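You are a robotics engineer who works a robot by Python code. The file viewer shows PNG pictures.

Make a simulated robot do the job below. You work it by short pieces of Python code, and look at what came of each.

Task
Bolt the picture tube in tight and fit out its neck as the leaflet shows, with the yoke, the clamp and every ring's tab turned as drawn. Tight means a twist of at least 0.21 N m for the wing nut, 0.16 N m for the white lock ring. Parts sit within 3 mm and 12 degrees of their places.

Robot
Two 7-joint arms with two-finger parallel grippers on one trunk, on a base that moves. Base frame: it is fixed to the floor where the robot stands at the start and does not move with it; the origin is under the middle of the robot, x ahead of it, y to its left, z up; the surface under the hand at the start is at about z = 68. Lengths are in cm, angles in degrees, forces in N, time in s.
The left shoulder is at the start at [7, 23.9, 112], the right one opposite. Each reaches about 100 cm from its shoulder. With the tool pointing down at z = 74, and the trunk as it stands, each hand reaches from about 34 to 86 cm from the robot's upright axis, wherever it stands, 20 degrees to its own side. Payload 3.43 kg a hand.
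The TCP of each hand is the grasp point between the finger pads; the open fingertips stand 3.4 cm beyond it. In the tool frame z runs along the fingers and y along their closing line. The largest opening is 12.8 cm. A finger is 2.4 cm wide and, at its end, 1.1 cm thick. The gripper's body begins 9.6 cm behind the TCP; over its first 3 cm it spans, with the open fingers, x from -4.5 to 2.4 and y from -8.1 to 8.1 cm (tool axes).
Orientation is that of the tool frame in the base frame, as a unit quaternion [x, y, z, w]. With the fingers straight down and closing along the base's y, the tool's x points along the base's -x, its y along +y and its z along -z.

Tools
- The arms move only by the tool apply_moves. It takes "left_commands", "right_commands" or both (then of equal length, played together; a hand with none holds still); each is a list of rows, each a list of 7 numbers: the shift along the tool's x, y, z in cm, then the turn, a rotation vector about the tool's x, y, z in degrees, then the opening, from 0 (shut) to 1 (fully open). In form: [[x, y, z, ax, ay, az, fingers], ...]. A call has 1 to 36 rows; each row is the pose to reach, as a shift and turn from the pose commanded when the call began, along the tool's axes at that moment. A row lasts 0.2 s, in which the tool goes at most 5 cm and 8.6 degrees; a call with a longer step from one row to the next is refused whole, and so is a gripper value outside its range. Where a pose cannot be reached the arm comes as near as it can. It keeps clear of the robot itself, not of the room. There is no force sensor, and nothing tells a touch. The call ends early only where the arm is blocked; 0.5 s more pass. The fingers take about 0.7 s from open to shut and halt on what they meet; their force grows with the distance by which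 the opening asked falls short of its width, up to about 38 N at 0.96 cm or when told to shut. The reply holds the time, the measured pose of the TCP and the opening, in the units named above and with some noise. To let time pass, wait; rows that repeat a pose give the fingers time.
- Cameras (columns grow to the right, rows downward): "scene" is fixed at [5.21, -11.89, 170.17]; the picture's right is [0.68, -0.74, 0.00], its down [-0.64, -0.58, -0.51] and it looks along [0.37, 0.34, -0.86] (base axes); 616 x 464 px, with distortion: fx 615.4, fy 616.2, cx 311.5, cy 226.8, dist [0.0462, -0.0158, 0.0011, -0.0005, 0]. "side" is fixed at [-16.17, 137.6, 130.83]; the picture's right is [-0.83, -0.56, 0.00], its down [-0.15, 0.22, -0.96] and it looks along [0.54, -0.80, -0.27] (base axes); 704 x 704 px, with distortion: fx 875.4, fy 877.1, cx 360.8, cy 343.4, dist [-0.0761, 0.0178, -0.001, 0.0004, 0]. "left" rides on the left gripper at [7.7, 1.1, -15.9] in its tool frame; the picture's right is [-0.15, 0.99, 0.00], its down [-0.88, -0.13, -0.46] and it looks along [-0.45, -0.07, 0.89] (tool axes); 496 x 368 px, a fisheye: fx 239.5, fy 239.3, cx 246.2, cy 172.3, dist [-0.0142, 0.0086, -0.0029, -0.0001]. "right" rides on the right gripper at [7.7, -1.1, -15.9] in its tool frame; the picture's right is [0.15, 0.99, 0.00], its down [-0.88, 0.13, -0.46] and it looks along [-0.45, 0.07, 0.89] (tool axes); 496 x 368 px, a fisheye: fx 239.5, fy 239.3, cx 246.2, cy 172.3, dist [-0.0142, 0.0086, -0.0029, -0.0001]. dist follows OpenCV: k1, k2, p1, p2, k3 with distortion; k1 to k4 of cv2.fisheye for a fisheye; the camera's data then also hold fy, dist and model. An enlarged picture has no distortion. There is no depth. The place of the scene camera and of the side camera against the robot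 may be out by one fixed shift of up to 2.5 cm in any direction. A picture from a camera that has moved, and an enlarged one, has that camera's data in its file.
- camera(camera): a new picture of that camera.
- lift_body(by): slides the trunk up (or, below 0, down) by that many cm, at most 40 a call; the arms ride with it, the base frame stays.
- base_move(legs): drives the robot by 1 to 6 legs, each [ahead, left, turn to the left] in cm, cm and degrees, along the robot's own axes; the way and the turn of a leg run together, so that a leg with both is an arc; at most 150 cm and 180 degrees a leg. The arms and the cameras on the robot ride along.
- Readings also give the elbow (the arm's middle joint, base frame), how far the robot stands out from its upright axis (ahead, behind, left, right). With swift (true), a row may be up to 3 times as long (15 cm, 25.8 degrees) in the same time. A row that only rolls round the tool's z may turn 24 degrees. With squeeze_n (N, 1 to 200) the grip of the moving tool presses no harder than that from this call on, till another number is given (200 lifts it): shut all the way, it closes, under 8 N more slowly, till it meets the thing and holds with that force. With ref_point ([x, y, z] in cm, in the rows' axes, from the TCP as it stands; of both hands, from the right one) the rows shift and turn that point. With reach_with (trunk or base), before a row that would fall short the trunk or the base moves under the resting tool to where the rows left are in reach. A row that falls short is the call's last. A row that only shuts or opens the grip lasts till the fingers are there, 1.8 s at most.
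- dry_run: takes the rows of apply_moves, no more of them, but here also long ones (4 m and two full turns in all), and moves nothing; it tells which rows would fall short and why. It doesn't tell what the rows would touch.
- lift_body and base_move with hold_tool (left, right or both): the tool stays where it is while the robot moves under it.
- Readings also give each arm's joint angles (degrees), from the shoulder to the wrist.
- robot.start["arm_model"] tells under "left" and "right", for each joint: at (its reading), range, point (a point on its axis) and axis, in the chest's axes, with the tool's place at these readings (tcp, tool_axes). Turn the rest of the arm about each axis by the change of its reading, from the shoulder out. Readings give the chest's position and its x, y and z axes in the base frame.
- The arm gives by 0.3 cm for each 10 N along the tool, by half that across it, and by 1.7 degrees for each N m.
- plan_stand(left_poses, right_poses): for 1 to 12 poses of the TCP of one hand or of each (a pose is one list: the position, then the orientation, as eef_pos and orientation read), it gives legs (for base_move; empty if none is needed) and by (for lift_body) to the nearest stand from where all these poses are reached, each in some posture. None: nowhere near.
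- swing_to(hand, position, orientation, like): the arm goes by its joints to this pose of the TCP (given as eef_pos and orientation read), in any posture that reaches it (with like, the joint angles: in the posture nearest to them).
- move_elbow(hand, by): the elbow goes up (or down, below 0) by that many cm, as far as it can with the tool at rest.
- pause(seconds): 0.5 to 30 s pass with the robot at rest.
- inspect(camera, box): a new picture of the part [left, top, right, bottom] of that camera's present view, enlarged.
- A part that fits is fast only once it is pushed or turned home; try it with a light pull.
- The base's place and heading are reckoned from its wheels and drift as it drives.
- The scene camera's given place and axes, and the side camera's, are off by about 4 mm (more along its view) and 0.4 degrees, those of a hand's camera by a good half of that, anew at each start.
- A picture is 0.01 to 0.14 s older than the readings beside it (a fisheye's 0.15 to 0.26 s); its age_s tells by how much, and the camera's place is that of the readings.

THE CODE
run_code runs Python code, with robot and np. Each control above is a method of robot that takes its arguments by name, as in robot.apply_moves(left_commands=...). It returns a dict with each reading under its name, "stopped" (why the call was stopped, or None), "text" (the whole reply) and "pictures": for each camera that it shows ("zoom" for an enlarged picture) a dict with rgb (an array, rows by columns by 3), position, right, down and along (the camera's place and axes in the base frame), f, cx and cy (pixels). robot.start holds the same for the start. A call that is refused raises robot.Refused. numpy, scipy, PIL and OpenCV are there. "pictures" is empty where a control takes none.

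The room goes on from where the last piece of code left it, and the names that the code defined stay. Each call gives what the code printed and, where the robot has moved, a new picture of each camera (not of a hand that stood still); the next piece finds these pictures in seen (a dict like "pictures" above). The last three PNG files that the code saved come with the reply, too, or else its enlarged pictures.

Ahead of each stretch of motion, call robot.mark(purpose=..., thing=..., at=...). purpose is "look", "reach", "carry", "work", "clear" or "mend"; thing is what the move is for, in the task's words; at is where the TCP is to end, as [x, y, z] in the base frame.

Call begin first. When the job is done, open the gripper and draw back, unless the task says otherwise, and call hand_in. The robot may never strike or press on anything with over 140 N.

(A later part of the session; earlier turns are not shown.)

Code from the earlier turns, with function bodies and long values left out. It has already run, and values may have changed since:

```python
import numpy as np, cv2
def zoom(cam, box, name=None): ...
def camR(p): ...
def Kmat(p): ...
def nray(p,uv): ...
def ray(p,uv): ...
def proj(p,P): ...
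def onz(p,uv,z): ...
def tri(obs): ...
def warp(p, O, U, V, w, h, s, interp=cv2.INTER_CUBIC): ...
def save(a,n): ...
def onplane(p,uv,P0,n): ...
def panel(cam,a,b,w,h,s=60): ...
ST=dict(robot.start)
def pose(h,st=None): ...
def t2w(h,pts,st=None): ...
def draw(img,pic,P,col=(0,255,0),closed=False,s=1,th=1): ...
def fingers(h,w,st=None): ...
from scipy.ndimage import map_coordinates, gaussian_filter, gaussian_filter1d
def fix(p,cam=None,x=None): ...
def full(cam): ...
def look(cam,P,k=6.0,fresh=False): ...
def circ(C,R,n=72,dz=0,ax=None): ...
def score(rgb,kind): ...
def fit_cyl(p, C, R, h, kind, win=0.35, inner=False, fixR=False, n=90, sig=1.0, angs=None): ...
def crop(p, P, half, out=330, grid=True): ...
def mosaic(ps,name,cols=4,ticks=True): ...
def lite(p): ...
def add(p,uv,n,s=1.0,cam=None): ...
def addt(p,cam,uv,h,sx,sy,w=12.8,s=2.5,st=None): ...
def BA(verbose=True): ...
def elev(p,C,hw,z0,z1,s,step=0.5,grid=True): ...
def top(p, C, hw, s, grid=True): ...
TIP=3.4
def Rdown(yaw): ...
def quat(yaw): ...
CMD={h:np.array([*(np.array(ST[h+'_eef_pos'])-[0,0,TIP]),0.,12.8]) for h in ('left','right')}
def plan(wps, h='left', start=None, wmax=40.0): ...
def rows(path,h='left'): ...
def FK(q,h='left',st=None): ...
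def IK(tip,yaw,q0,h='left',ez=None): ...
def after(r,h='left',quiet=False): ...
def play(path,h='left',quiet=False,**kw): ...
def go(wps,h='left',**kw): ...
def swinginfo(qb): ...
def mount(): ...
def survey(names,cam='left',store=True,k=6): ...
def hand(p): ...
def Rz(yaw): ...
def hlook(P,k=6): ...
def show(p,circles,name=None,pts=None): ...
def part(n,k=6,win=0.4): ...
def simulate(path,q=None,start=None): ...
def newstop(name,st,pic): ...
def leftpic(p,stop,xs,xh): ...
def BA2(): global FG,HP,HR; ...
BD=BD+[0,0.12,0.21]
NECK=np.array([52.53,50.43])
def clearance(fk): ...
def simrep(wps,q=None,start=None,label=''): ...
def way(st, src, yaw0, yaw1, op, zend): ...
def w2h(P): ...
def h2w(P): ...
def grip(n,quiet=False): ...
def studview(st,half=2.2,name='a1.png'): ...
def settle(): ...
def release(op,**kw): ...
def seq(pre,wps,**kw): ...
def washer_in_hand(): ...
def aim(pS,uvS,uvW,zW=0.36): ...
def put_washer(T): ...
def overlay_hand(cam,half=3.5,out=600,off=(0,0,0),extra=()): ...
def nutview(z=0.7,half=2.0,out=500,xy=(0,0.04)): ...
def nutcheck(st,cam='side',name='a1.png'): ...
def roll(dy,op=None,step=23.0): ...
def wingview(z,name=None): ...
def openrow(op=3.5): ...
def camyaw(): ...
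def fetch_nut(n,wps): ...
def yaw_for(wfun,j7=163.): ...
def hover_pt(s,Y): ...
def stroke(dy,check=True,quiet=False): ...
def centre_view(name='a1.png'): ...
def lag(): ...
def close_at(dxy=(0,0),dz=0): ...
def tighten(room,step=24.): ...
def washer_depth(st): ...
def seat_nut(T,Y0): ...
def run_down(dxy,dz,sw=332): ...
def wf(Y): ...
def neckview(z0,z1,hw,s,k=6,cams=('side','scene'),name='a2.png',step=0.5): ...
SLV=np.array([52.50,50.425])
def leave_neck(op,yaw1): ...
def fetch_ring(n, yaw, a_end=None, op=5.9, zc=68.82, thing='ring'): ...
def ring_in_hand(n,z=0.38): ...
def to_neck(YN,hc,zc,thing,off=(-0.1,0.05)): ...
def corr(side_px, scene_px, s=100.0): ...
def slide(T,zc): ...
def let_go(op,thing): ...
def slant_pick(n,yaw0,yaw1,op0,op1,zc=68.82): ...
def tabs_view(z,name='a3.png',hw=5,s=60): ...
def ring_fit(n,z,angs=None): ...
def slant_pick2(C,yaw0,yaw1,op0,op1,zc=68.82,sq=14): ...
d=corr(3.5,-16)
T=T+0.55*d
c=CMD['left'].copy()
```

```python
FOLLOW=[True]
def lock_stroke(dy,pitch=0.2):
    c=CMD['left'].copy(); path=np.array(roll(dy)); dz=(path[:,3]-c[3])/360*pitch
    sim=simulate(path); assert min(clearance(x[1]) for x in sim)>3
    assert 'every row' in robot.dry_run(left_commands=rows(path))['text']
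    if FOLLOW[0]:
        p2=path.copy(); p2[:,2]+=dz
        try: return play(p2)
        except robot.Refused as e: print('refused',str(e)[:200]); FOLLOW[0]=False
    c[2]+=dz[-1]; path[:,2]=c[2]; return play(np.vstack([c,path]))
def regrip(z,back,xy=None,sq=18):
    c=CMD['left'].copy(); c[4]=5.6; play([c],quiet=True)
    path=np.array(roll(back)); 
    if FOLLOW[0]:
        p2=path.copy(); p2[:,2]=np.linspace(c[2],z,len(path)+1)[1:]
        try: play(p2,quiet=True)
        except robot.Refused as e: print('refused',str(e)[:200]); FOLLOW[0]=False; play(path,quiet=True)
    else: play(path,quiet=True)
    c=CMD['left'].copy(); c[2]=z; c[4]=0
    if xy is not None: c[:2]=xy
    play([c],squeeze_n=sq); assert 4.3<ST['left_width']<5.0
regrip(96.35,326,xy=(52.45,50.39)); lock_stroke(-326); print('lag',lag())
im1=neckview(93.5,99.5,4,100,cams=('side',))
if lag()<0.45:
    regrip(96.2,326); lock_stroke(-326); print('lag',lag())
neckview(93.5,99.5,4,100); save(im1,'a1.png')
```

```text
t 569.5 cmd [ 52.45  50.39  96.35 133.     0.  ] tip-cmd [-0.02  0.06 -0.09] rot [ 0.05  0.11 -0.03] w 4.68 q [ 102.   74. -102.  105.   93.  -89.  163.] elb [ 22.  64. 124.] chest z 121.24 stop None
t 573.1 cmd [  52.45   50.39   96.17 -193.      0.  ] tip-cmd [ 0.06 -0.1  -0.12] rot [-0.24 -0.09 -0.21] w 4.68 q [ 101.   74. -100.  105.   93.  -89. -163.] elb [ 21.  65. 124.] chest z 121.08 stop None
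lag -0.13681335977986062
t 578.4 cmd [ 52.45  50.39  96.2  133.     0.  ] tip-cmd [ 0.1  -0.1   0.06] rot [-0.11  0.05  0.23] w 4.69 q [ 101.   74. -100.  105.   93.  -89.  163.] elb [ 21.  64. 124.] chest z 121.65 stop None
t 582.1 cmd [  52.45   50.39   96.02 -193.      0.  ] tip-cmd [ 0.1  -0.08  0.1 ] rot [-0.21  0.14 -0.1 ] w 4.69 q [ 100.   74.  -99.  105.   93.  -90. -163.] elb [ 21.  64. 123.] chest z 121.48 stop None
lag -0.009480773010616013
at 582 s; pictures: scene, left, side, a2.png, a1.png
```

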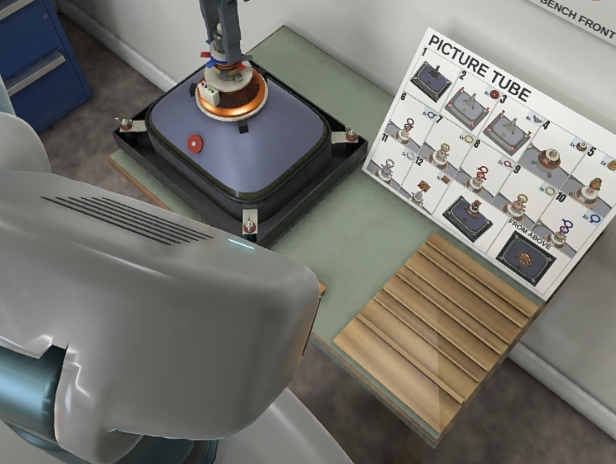

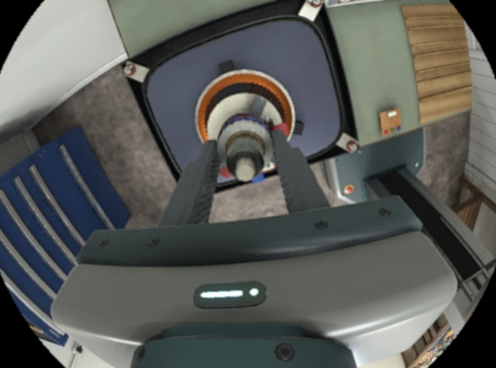

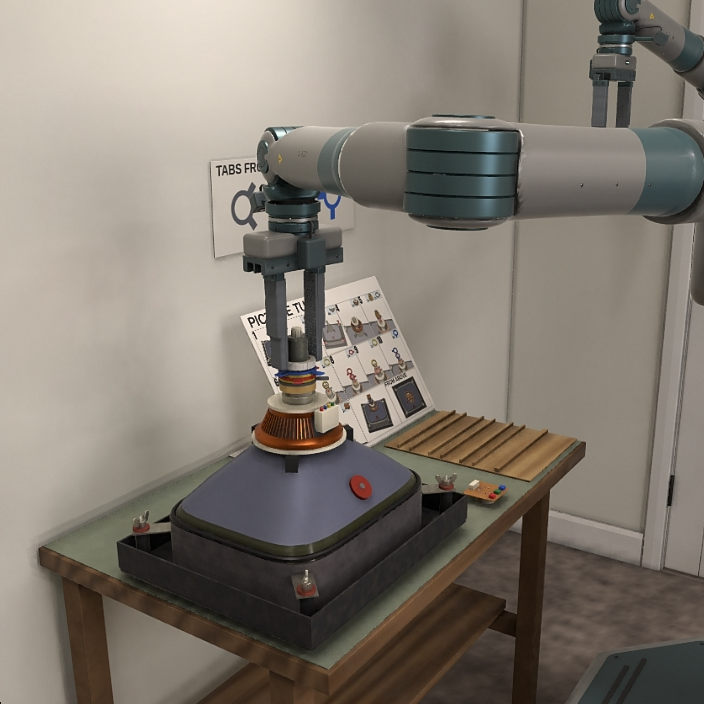

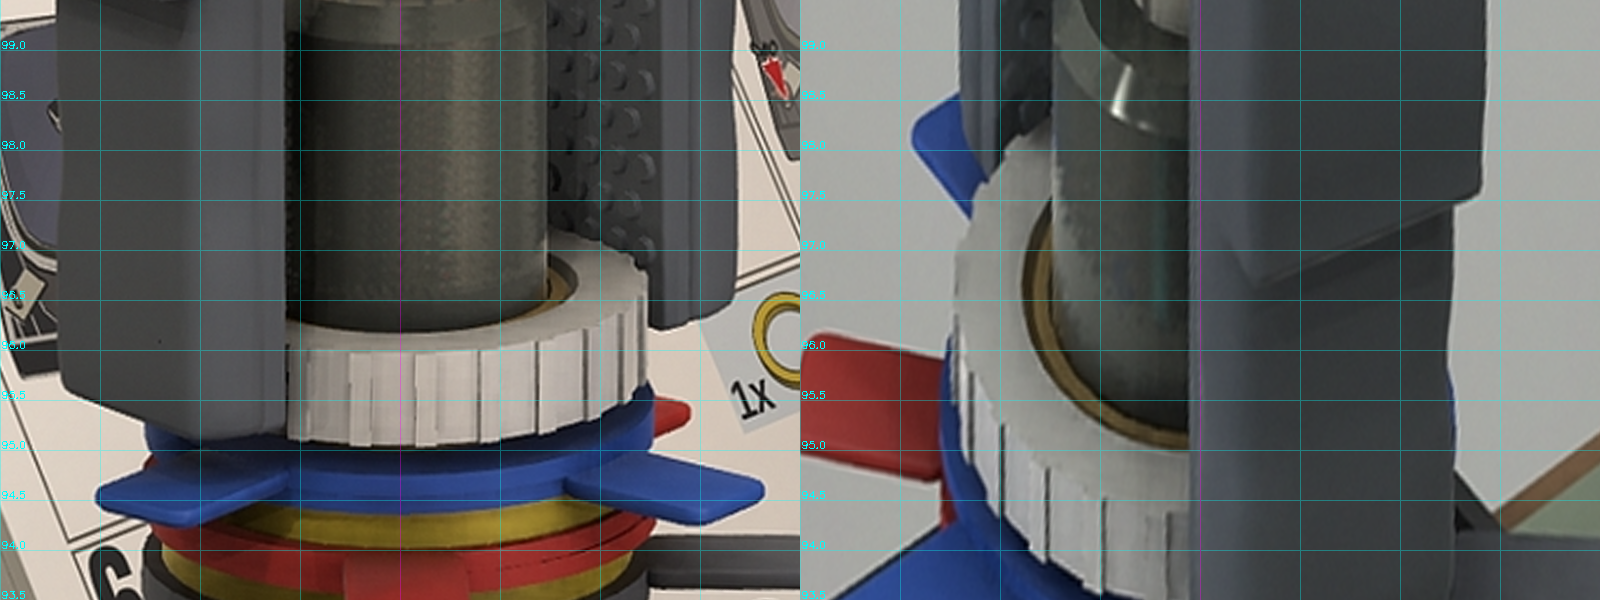

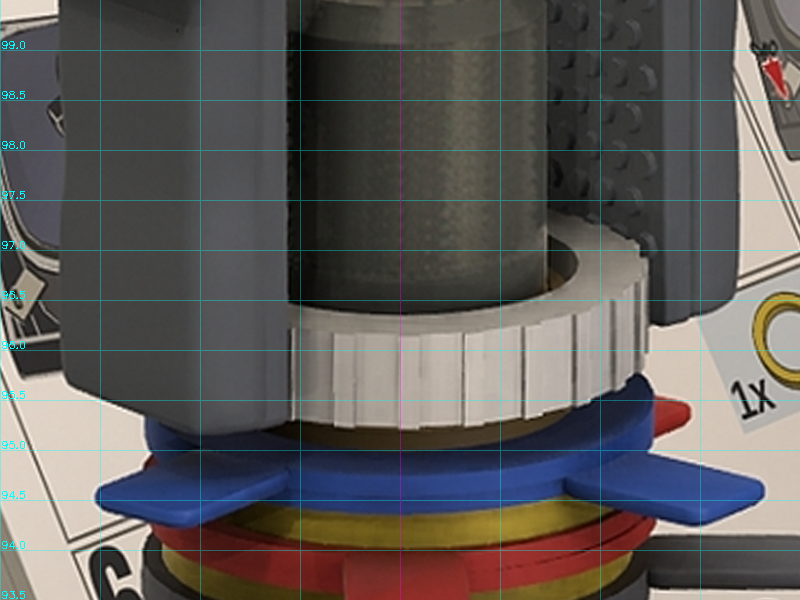

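```python
regrip(96.08,328,sq=14); lock_stroke(-270); print('lag',lag())
neckview(93.5,99.5,4,100)
```

```text
t 587.8 cmd [ 52.45  50.39  96.08 135.     0.  ] tip-cmd [ 0.08 -0.16 -0.08] rot [0.   0.   0.08] w 4.75 q [ 100.   74. -100.  105.   93.  -89.  165.] elb [ 21.  64. 123.] chest z 121.43 stop None
t 591.7 cmd [  52.45   50.39   95.93 -135.      0.  ] tip-cmd [ 0.06 -0.15  0.1 ] rot [ 0.15 -0.06  0.43] w 4.61 q [  98.   74.  -97.  105.   92.  -90. -104.] elb [ 22.  64. 123.] chest z 121.48 stop None
lag 0.446324032953558
at 592 s; pictures: scene, left, side, a2.png
```

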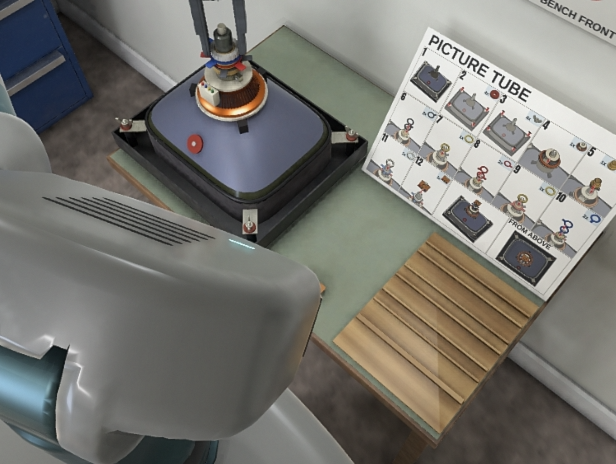

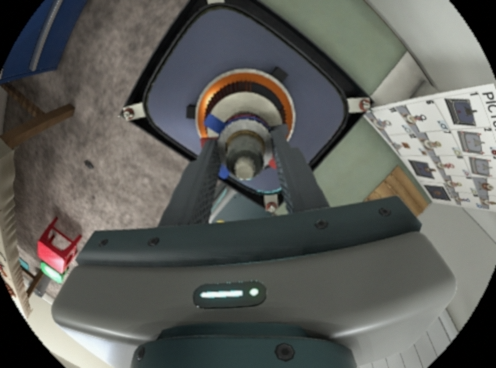

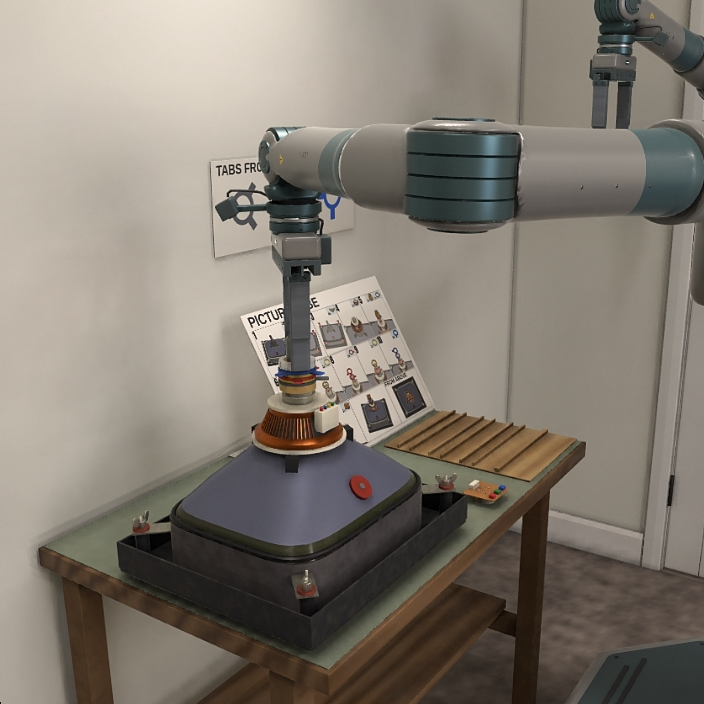

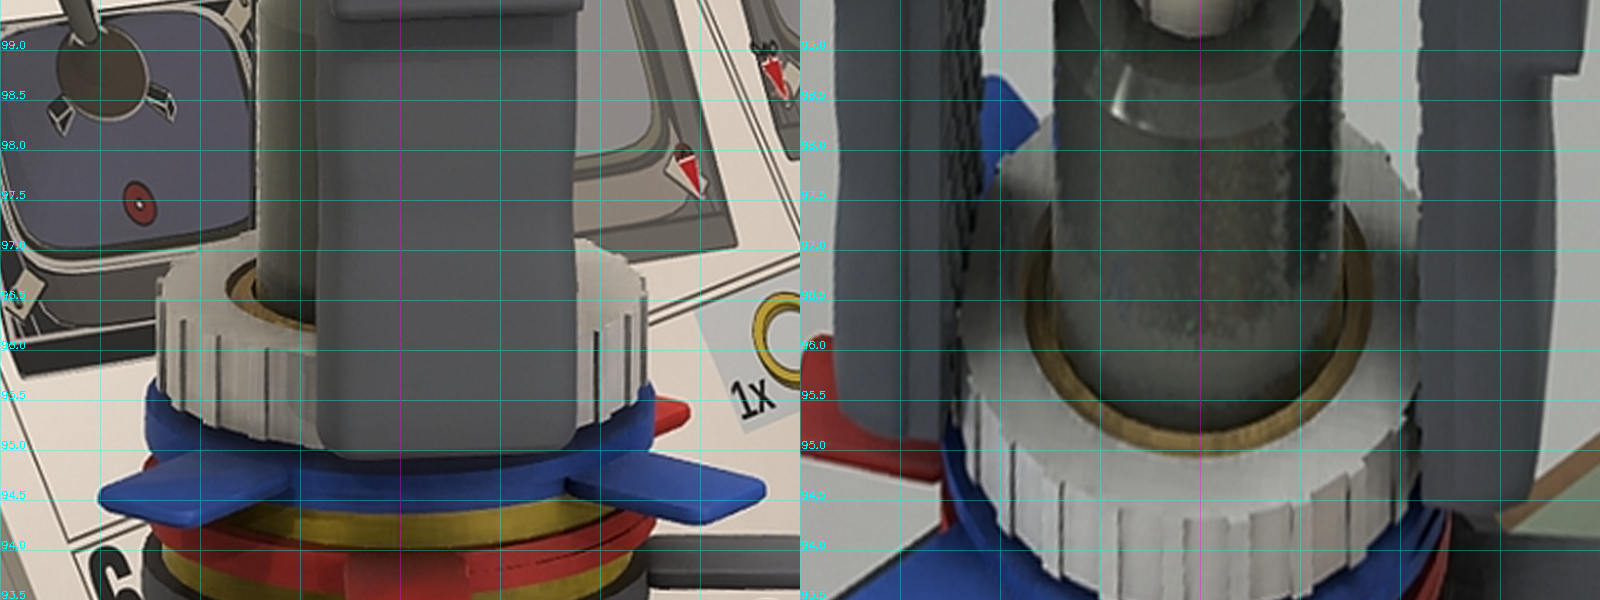

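```python
def knurl(cam='scene',zt=96.55):
    # unrolled outer wall of the lock ring, azimuth on x (4 px/deg), z on y
    p=look(cam,np.array([*SLV,96.1]),6); a0=np.degrees(np.arctan2(*(p['position'][:2]-SLV)[::-1]))
    az=np.radians(np.round(a0)+np.arange(-80,80,0.125)); zz=np.arange(96.9,95.0,-0.01)
    Pw=np.stack(np.broadcast_arrays(SLV[0]+2.44*np.cos(az)[None],SLV[1]+2.44*np.sin(az)[None],zz[:,None]),-1)
    uv=proj(p,Pw.reshape(-1,3)).reshape(len(zz),len(az),2)
    return np.stack([map_coordinates(p['rgb'][...,k].astype(float),[uv[...,1],uv[...,0]],order=1) for k in range(3)],-1).astype(np.uint8)
k0=knurl()
grip(24); print('lag after grip',lag()); k1=knurl()
c=CMD['left'].copy(); c[3]-=10; play([c]); print('lag',lag()); k2=knurl()
save(np.vstack([k0,k1,k2]),'a1.png'); neckview(93.5,99.5,4,100)
```

```text
t 592.0 cmd [  52.45   50.39   95.93 -135.      0.  ] tip-cmd [ 0.06 -0.15  0.1 ] rot [ 0.15 -0.06  0.43] w 4.57 q [  98.   74.  -97.  105.   92.  -90. -104.] elb [ 22.  64. 123.] chest z 121.48 stop None
lag after grip 0.43152792368986154
t 592.9 cmd [  52.45   50.39   95.93 -145.      0.  ] tip-cmd [ 0.08 -0.11  0.09] rot [0.11 0.03 0.64] w 4.69 q [ 101.   74. -101.  105.   93.  -89. -114.] elb [ 21.  65. 123.] chest z 121.09 stop None
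lag 0.6525868409020206
at 593 s; pictures: scene, left, side, a1.png, a2.png
```

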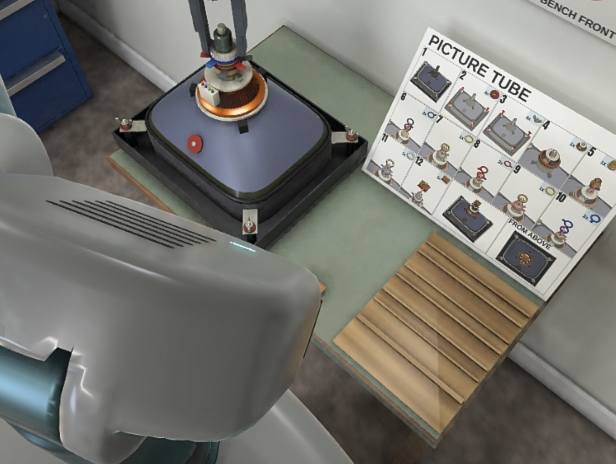

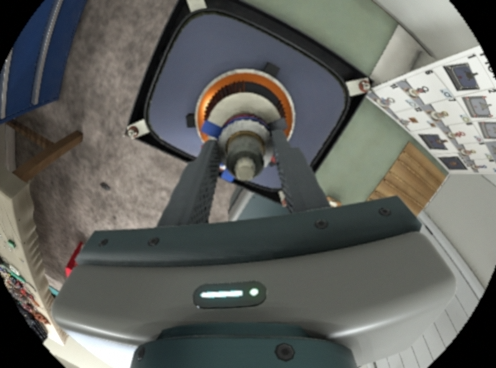

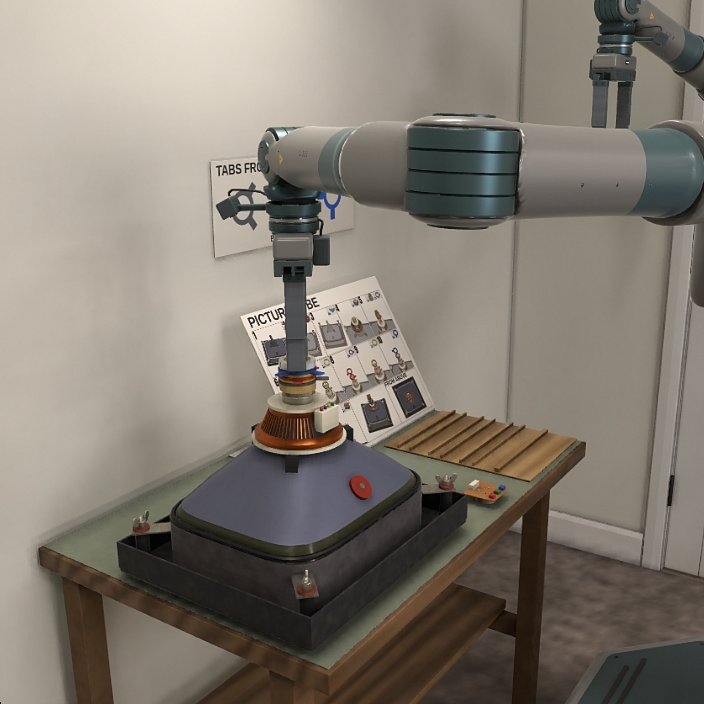

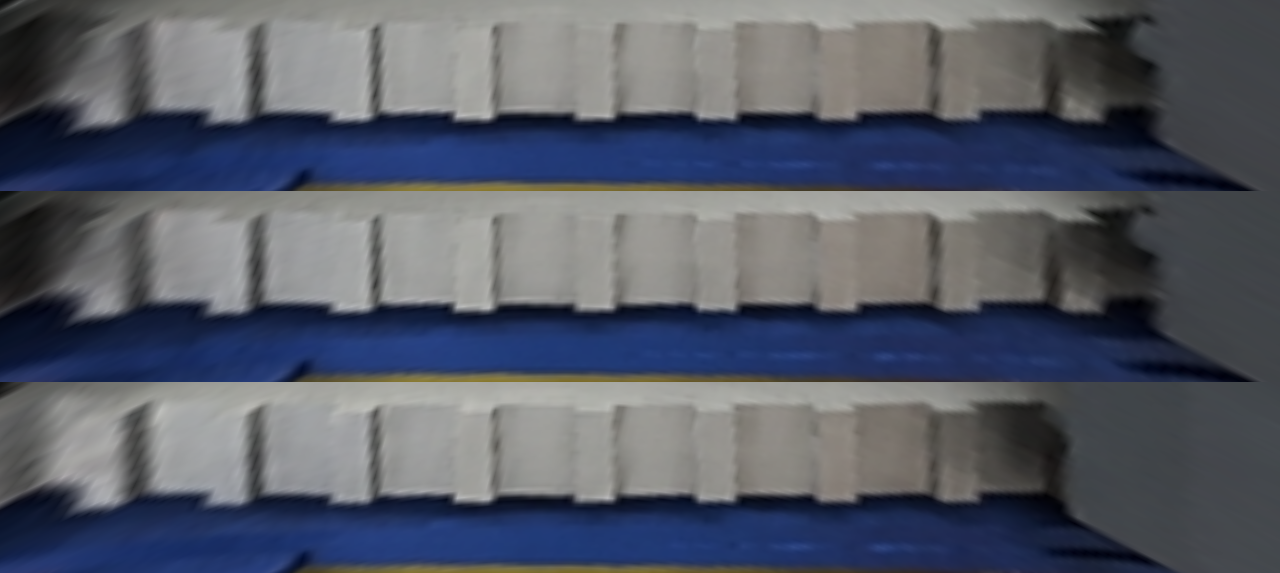

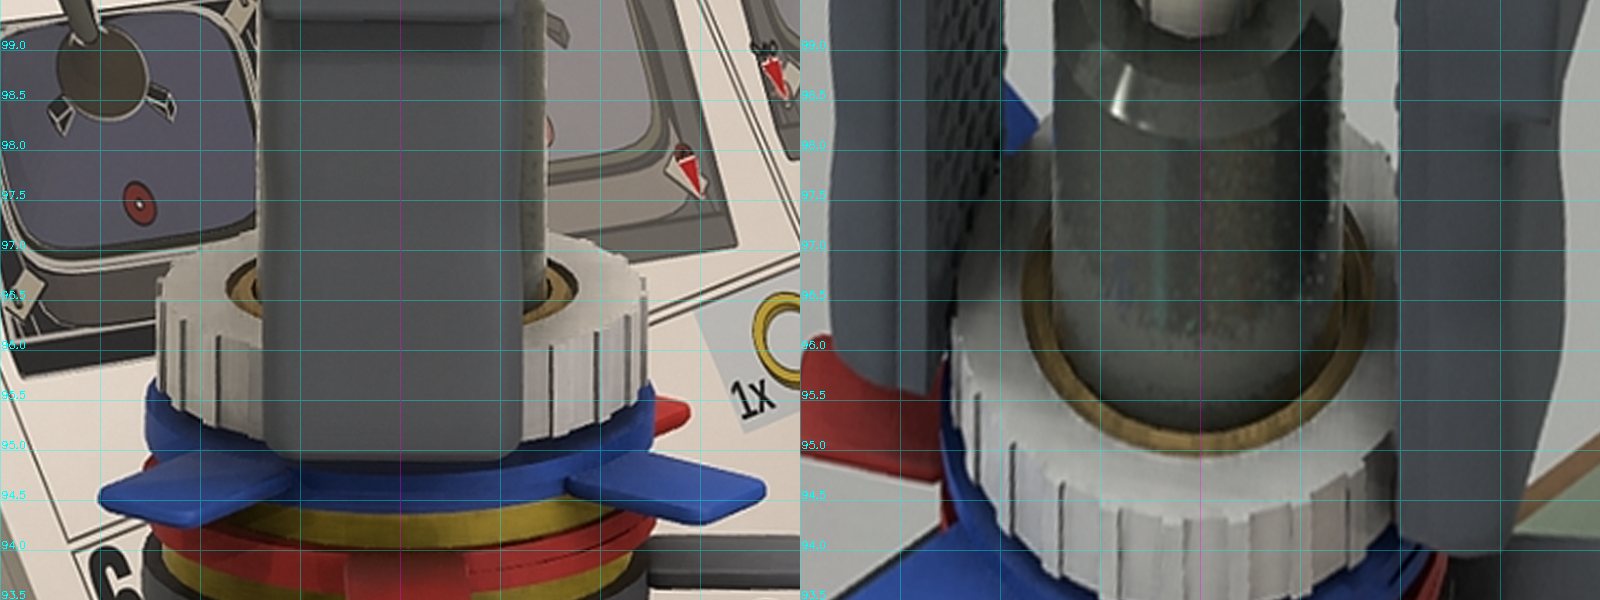

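```python
let_go(6.0,'white lock ring'); settle(); print('lag',lag())
print(BD)
B=np.array([BD[0],BD[1],69.55])
ims=[]
for cm in ('scene','side','left'):
    try: ims.append(top(look(cm,B,6),B,4.5,55))
    except Exception as e: print(cm,e)
save(np.hstack(ims),'a1.png')
p=look('side',B,6); save(elev(p,B,5,67,72,100,0.5),'a3.png')
neckview(98,102,2.5,160)
```

```text
lag 0.10211094933133841
[38.4  20.42 69.66]
at 594 s; pictures: scene, left, side, a1.png, a3.png, a2.png
```

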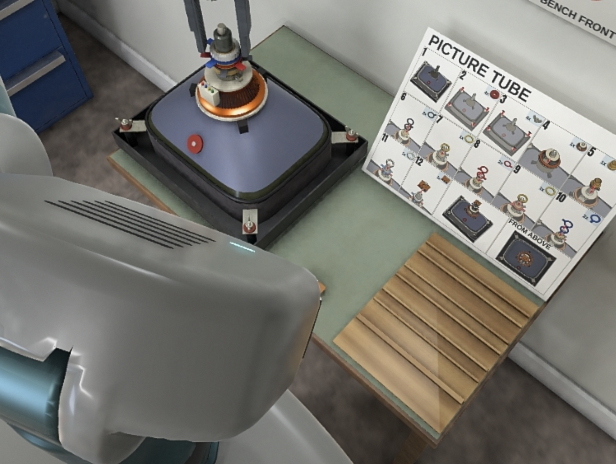

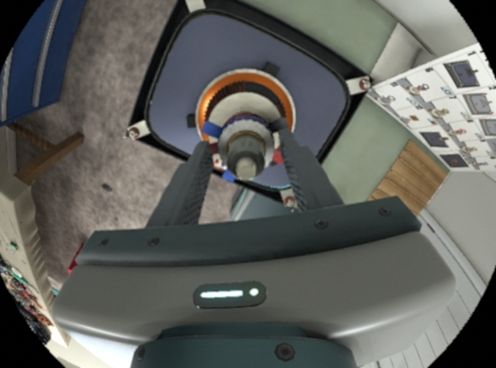

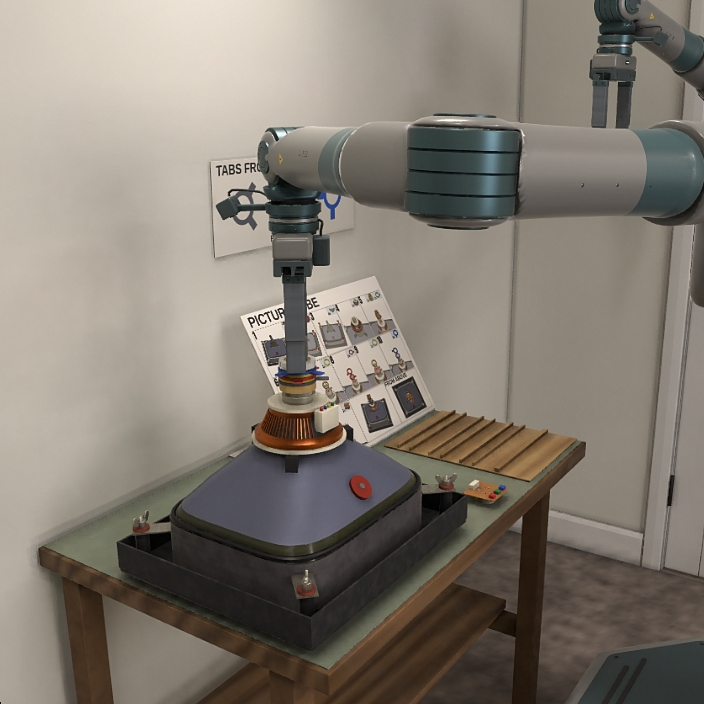

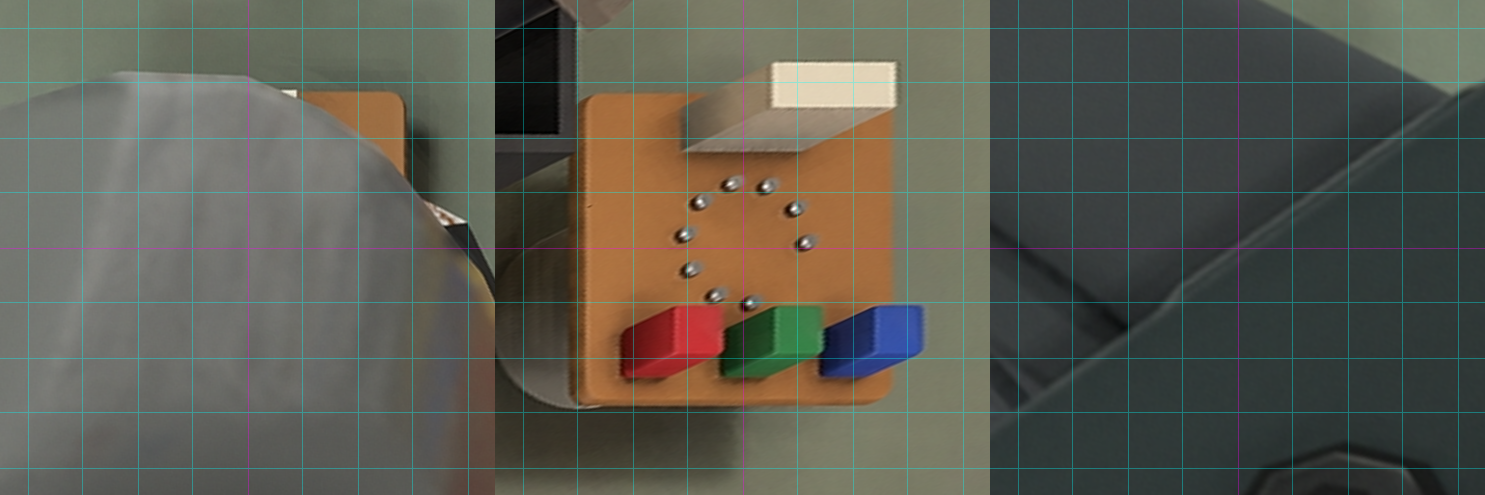

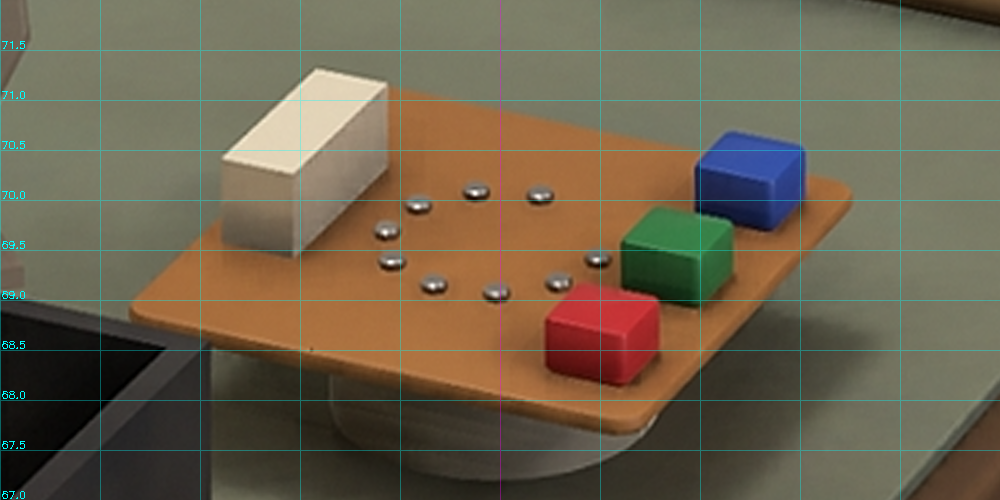

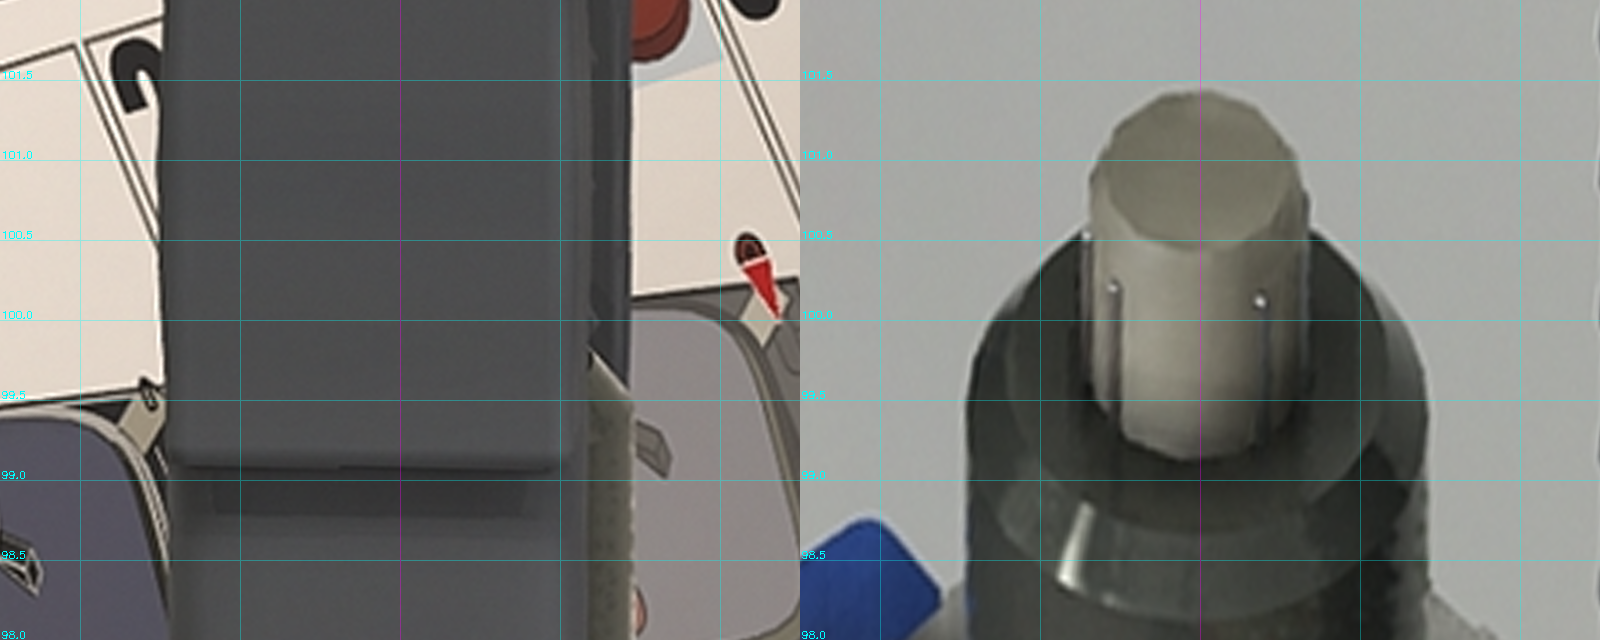

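```python
c=CMD['left'].copy(); B=np.array([38.4,20.42])
robot.mark(purpose='reach',thing='neck board',at=[B[0],B[1],68.8+TIP])
wps=[(c[0],c[1],104.5,c[3],6.2,16,3),(45,36,101.5,-158,6.8,22,6),(B[0],B[1],82,-180,7.0,22,4),(B[0],B[1],71.3,-180,7.0,12)]
seq([],wps); settle()
P=w2h(np.array([B[0],B[1],69.55])); p=hlook(P,3.4); print(P); save(top(p,P,4.5,80),'a1.png')
neckview(92.5,101.5,4,80); tabs_view(95.0)
```

```text
rows 18 clear 9.0 err 0.00 q [  72.   45. -113.  130.   56.  -73.  -87.]
t 598.5 cmd [  38.4    20.42   71.3  -180.      7.  ] tip-cmd [ 0.06 -0.26 -0.05] rot [-0.11 -0.   -0.  ] w 6.88 q [  71.   45. -112.  130.   55.  -73.  -87.] elb [ 37.  52. 110.] chest z 121.48 stop None
[ 0.    0.   -1.73]
at 599 s; pictures: scene, left, side, a1.png, a2.png, a3.png
```

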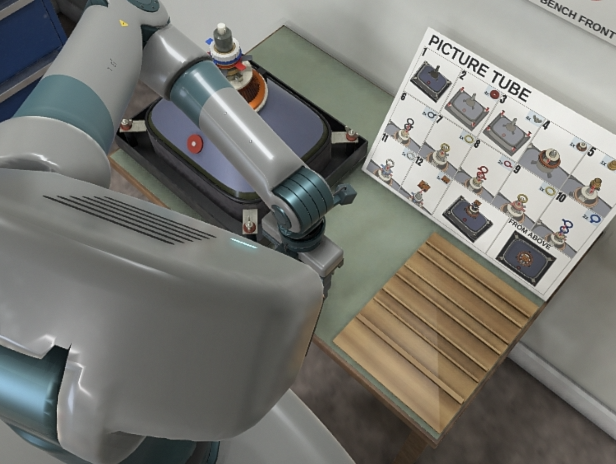

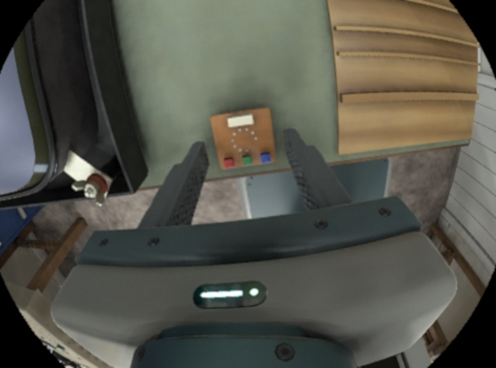

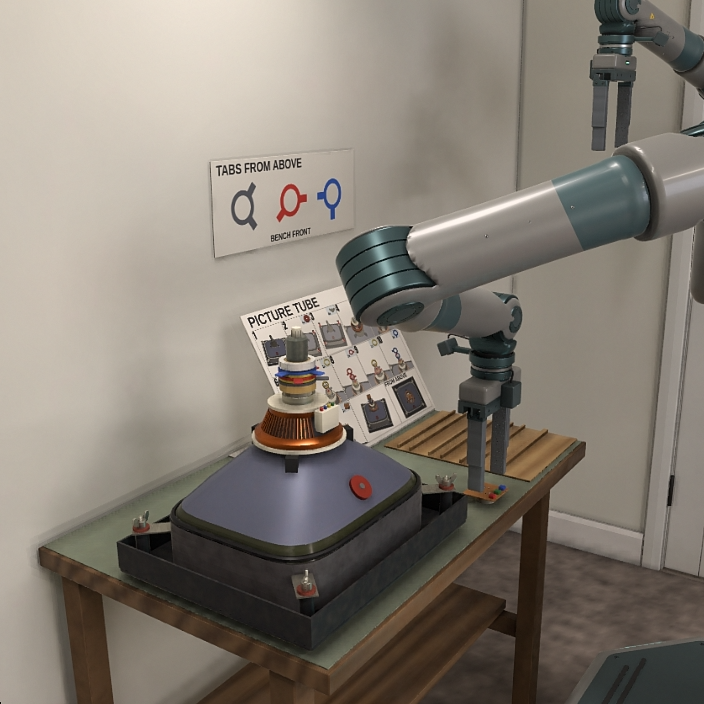

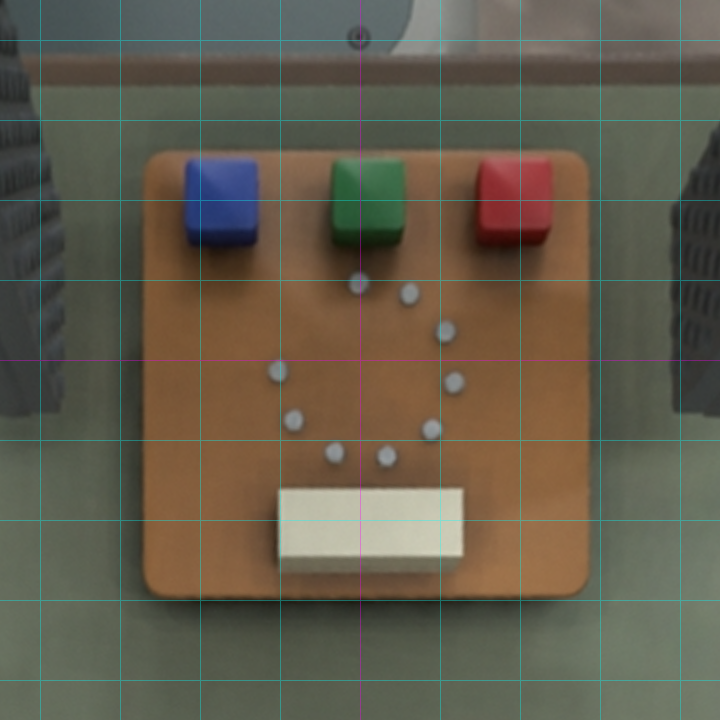

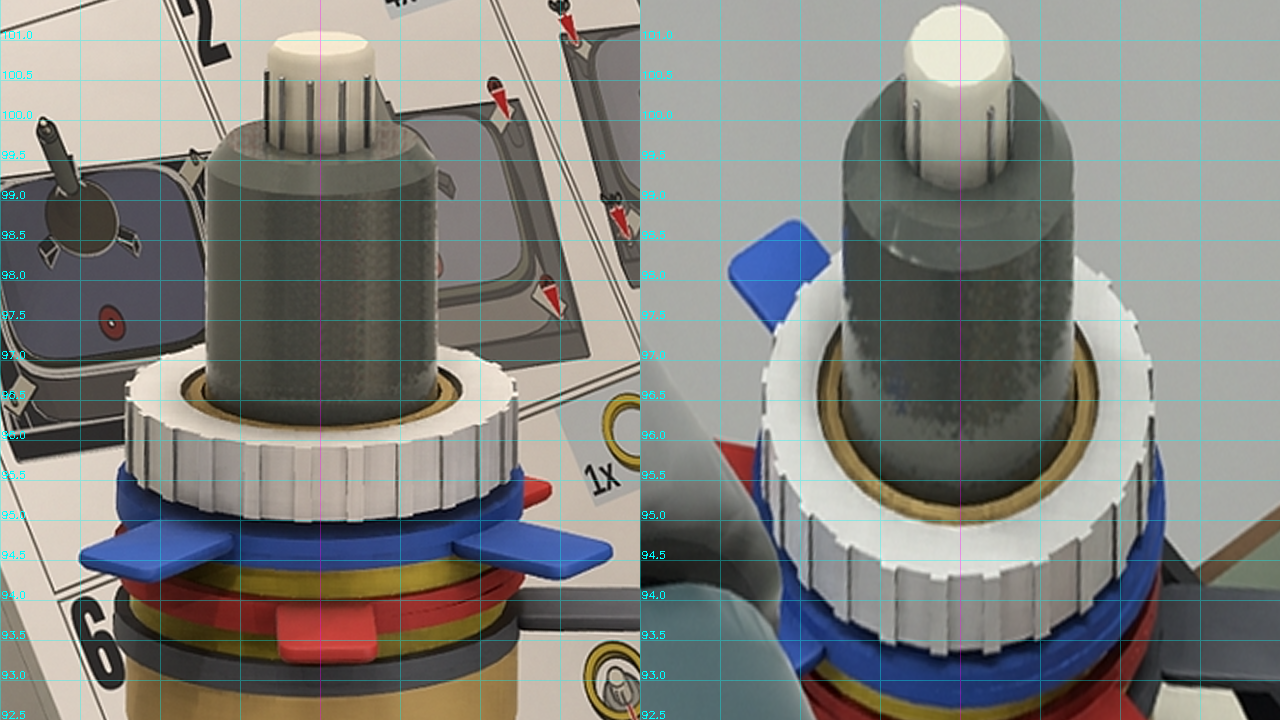

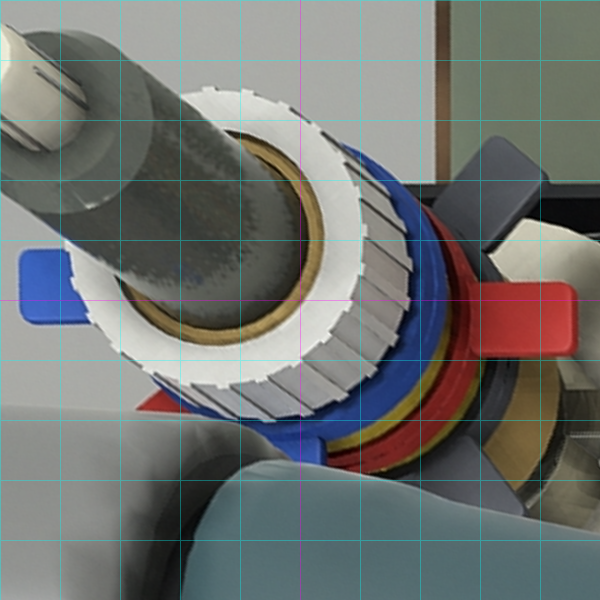

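```python
go([(38.54,20.40,70.3,-180,6.9,3),(38.54,20.40,68.8,-180,6.5,3)]); grip(30); settle()
P=np.array([0,0.0,0.77]); p=hlook(P,3.4); save(top(p,P,4.0,90),'a1.png')
Bw=np.array([38.5,20.42,69.55]); save(elev(look('side',Bw,6),Bw,5,67,72,100,0.5),'a3.png')
```

```text
t 601.0 cmd [  38.54   20.4    68.8  -180.      6.5 ] tip-cmd [-0.12  0.08 -0.07] rot [ 0.11  0.11 -0.11] w 6.57 q [  68.   45. -113.  127.   53.  -71.  -88.] elb [ 37.  52. 108.] chest z 121.48 stop None
t 602.1 cmd [  38.54   20.4    68.8  -180.      0.  ] tip-cmd [-0.   -0.04 -0.06] rot [ 0.11  0.23 -0.11] w 5.48 q [  69.   44. -113.  127.   53.  -71.  -88.] elb [ 37.  52. 109.] chest z 121.48 stop None
at 603 s; pictures: scene, left, side, a1.png, a3.png
```

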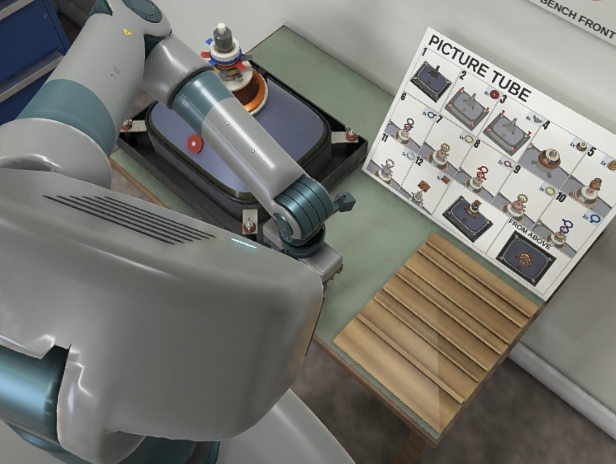

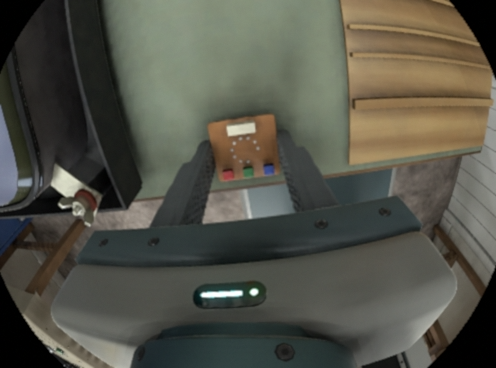

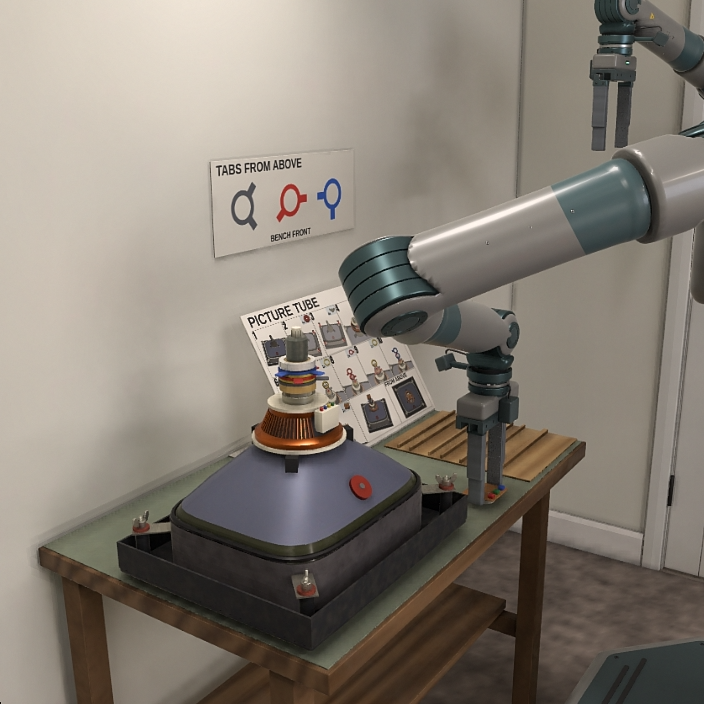

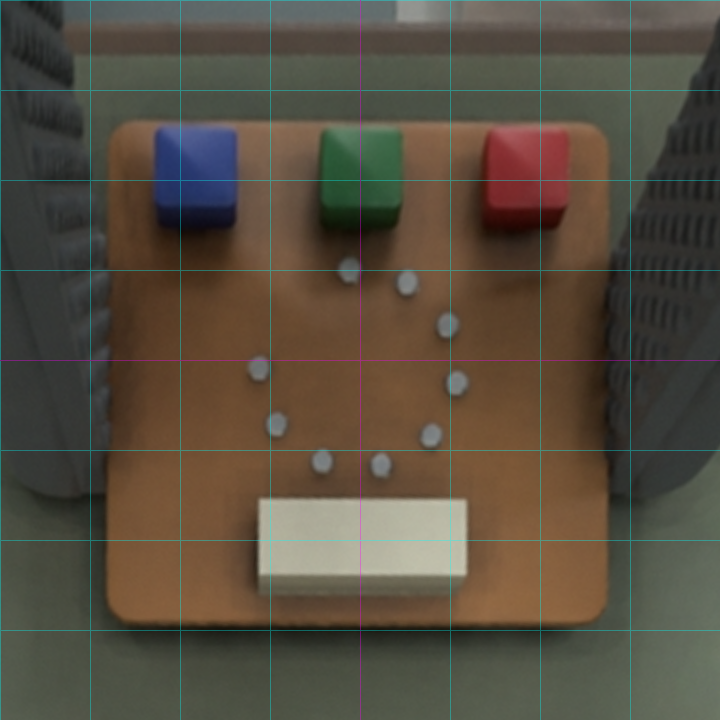

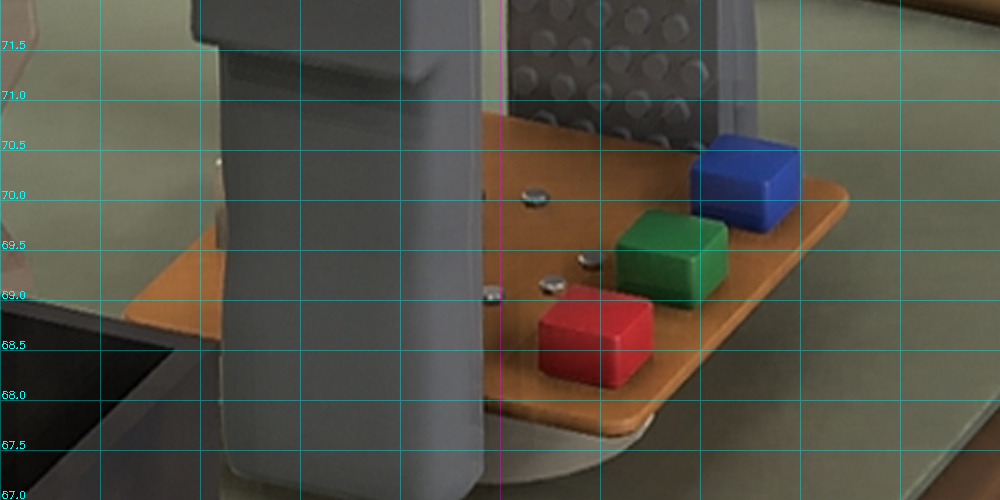

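```python
hb=np.array([-0.13,0.02]); c=CMD['left'].copy(); T=np.array([52.33,50.41])
robot.mark(purpose='carry',thing='neck board',at=[T[0],T[1],100.5+TIP])
wps=[(c[0],c[1],72,-180,0,8,1),(c[0],c[1],84,-180,0,16,5),(47,38,105.5,-180,0,22,4),(T[0],T[1],105.2,-180,0,14,1.2),(T[0],T[1],103.2,-180,0,6),(T[0],T[1],102.1,-180,0,3)]
seq([],wps); settle()
neckview(98,105,4.5,88)
P=np.array([0,0.0,0.77]); p=hlook(P,3.4); save(top(p,P,4.0,90),'a1.png')
Cb=np.array([*NECK,102.88]); save(np.hstack([top(look(cm,Cb,6),Cb,4,90) for cm in ('scene','side')]),'a3.png')
```

```text
rows 21 clear 9.0 err 0.00 q [ 105.   74.  -97.  103.   96.  -96. -150.]
t 607.9 cmd [  52.33   50.41  102.1  -180.      0.  ] tip-cmd [-0.08  0.07 -0.16] rot [-0.11  0.11 -0.  ] w 5.48 q [ 105.   74.  -96.  104.   96.  -97. -150.] elb [ 21.  64. 125.] chest z 121.19 stop None
at 608 s; pictures: scene, left, side, a2.png, a1.png, a3.png
```

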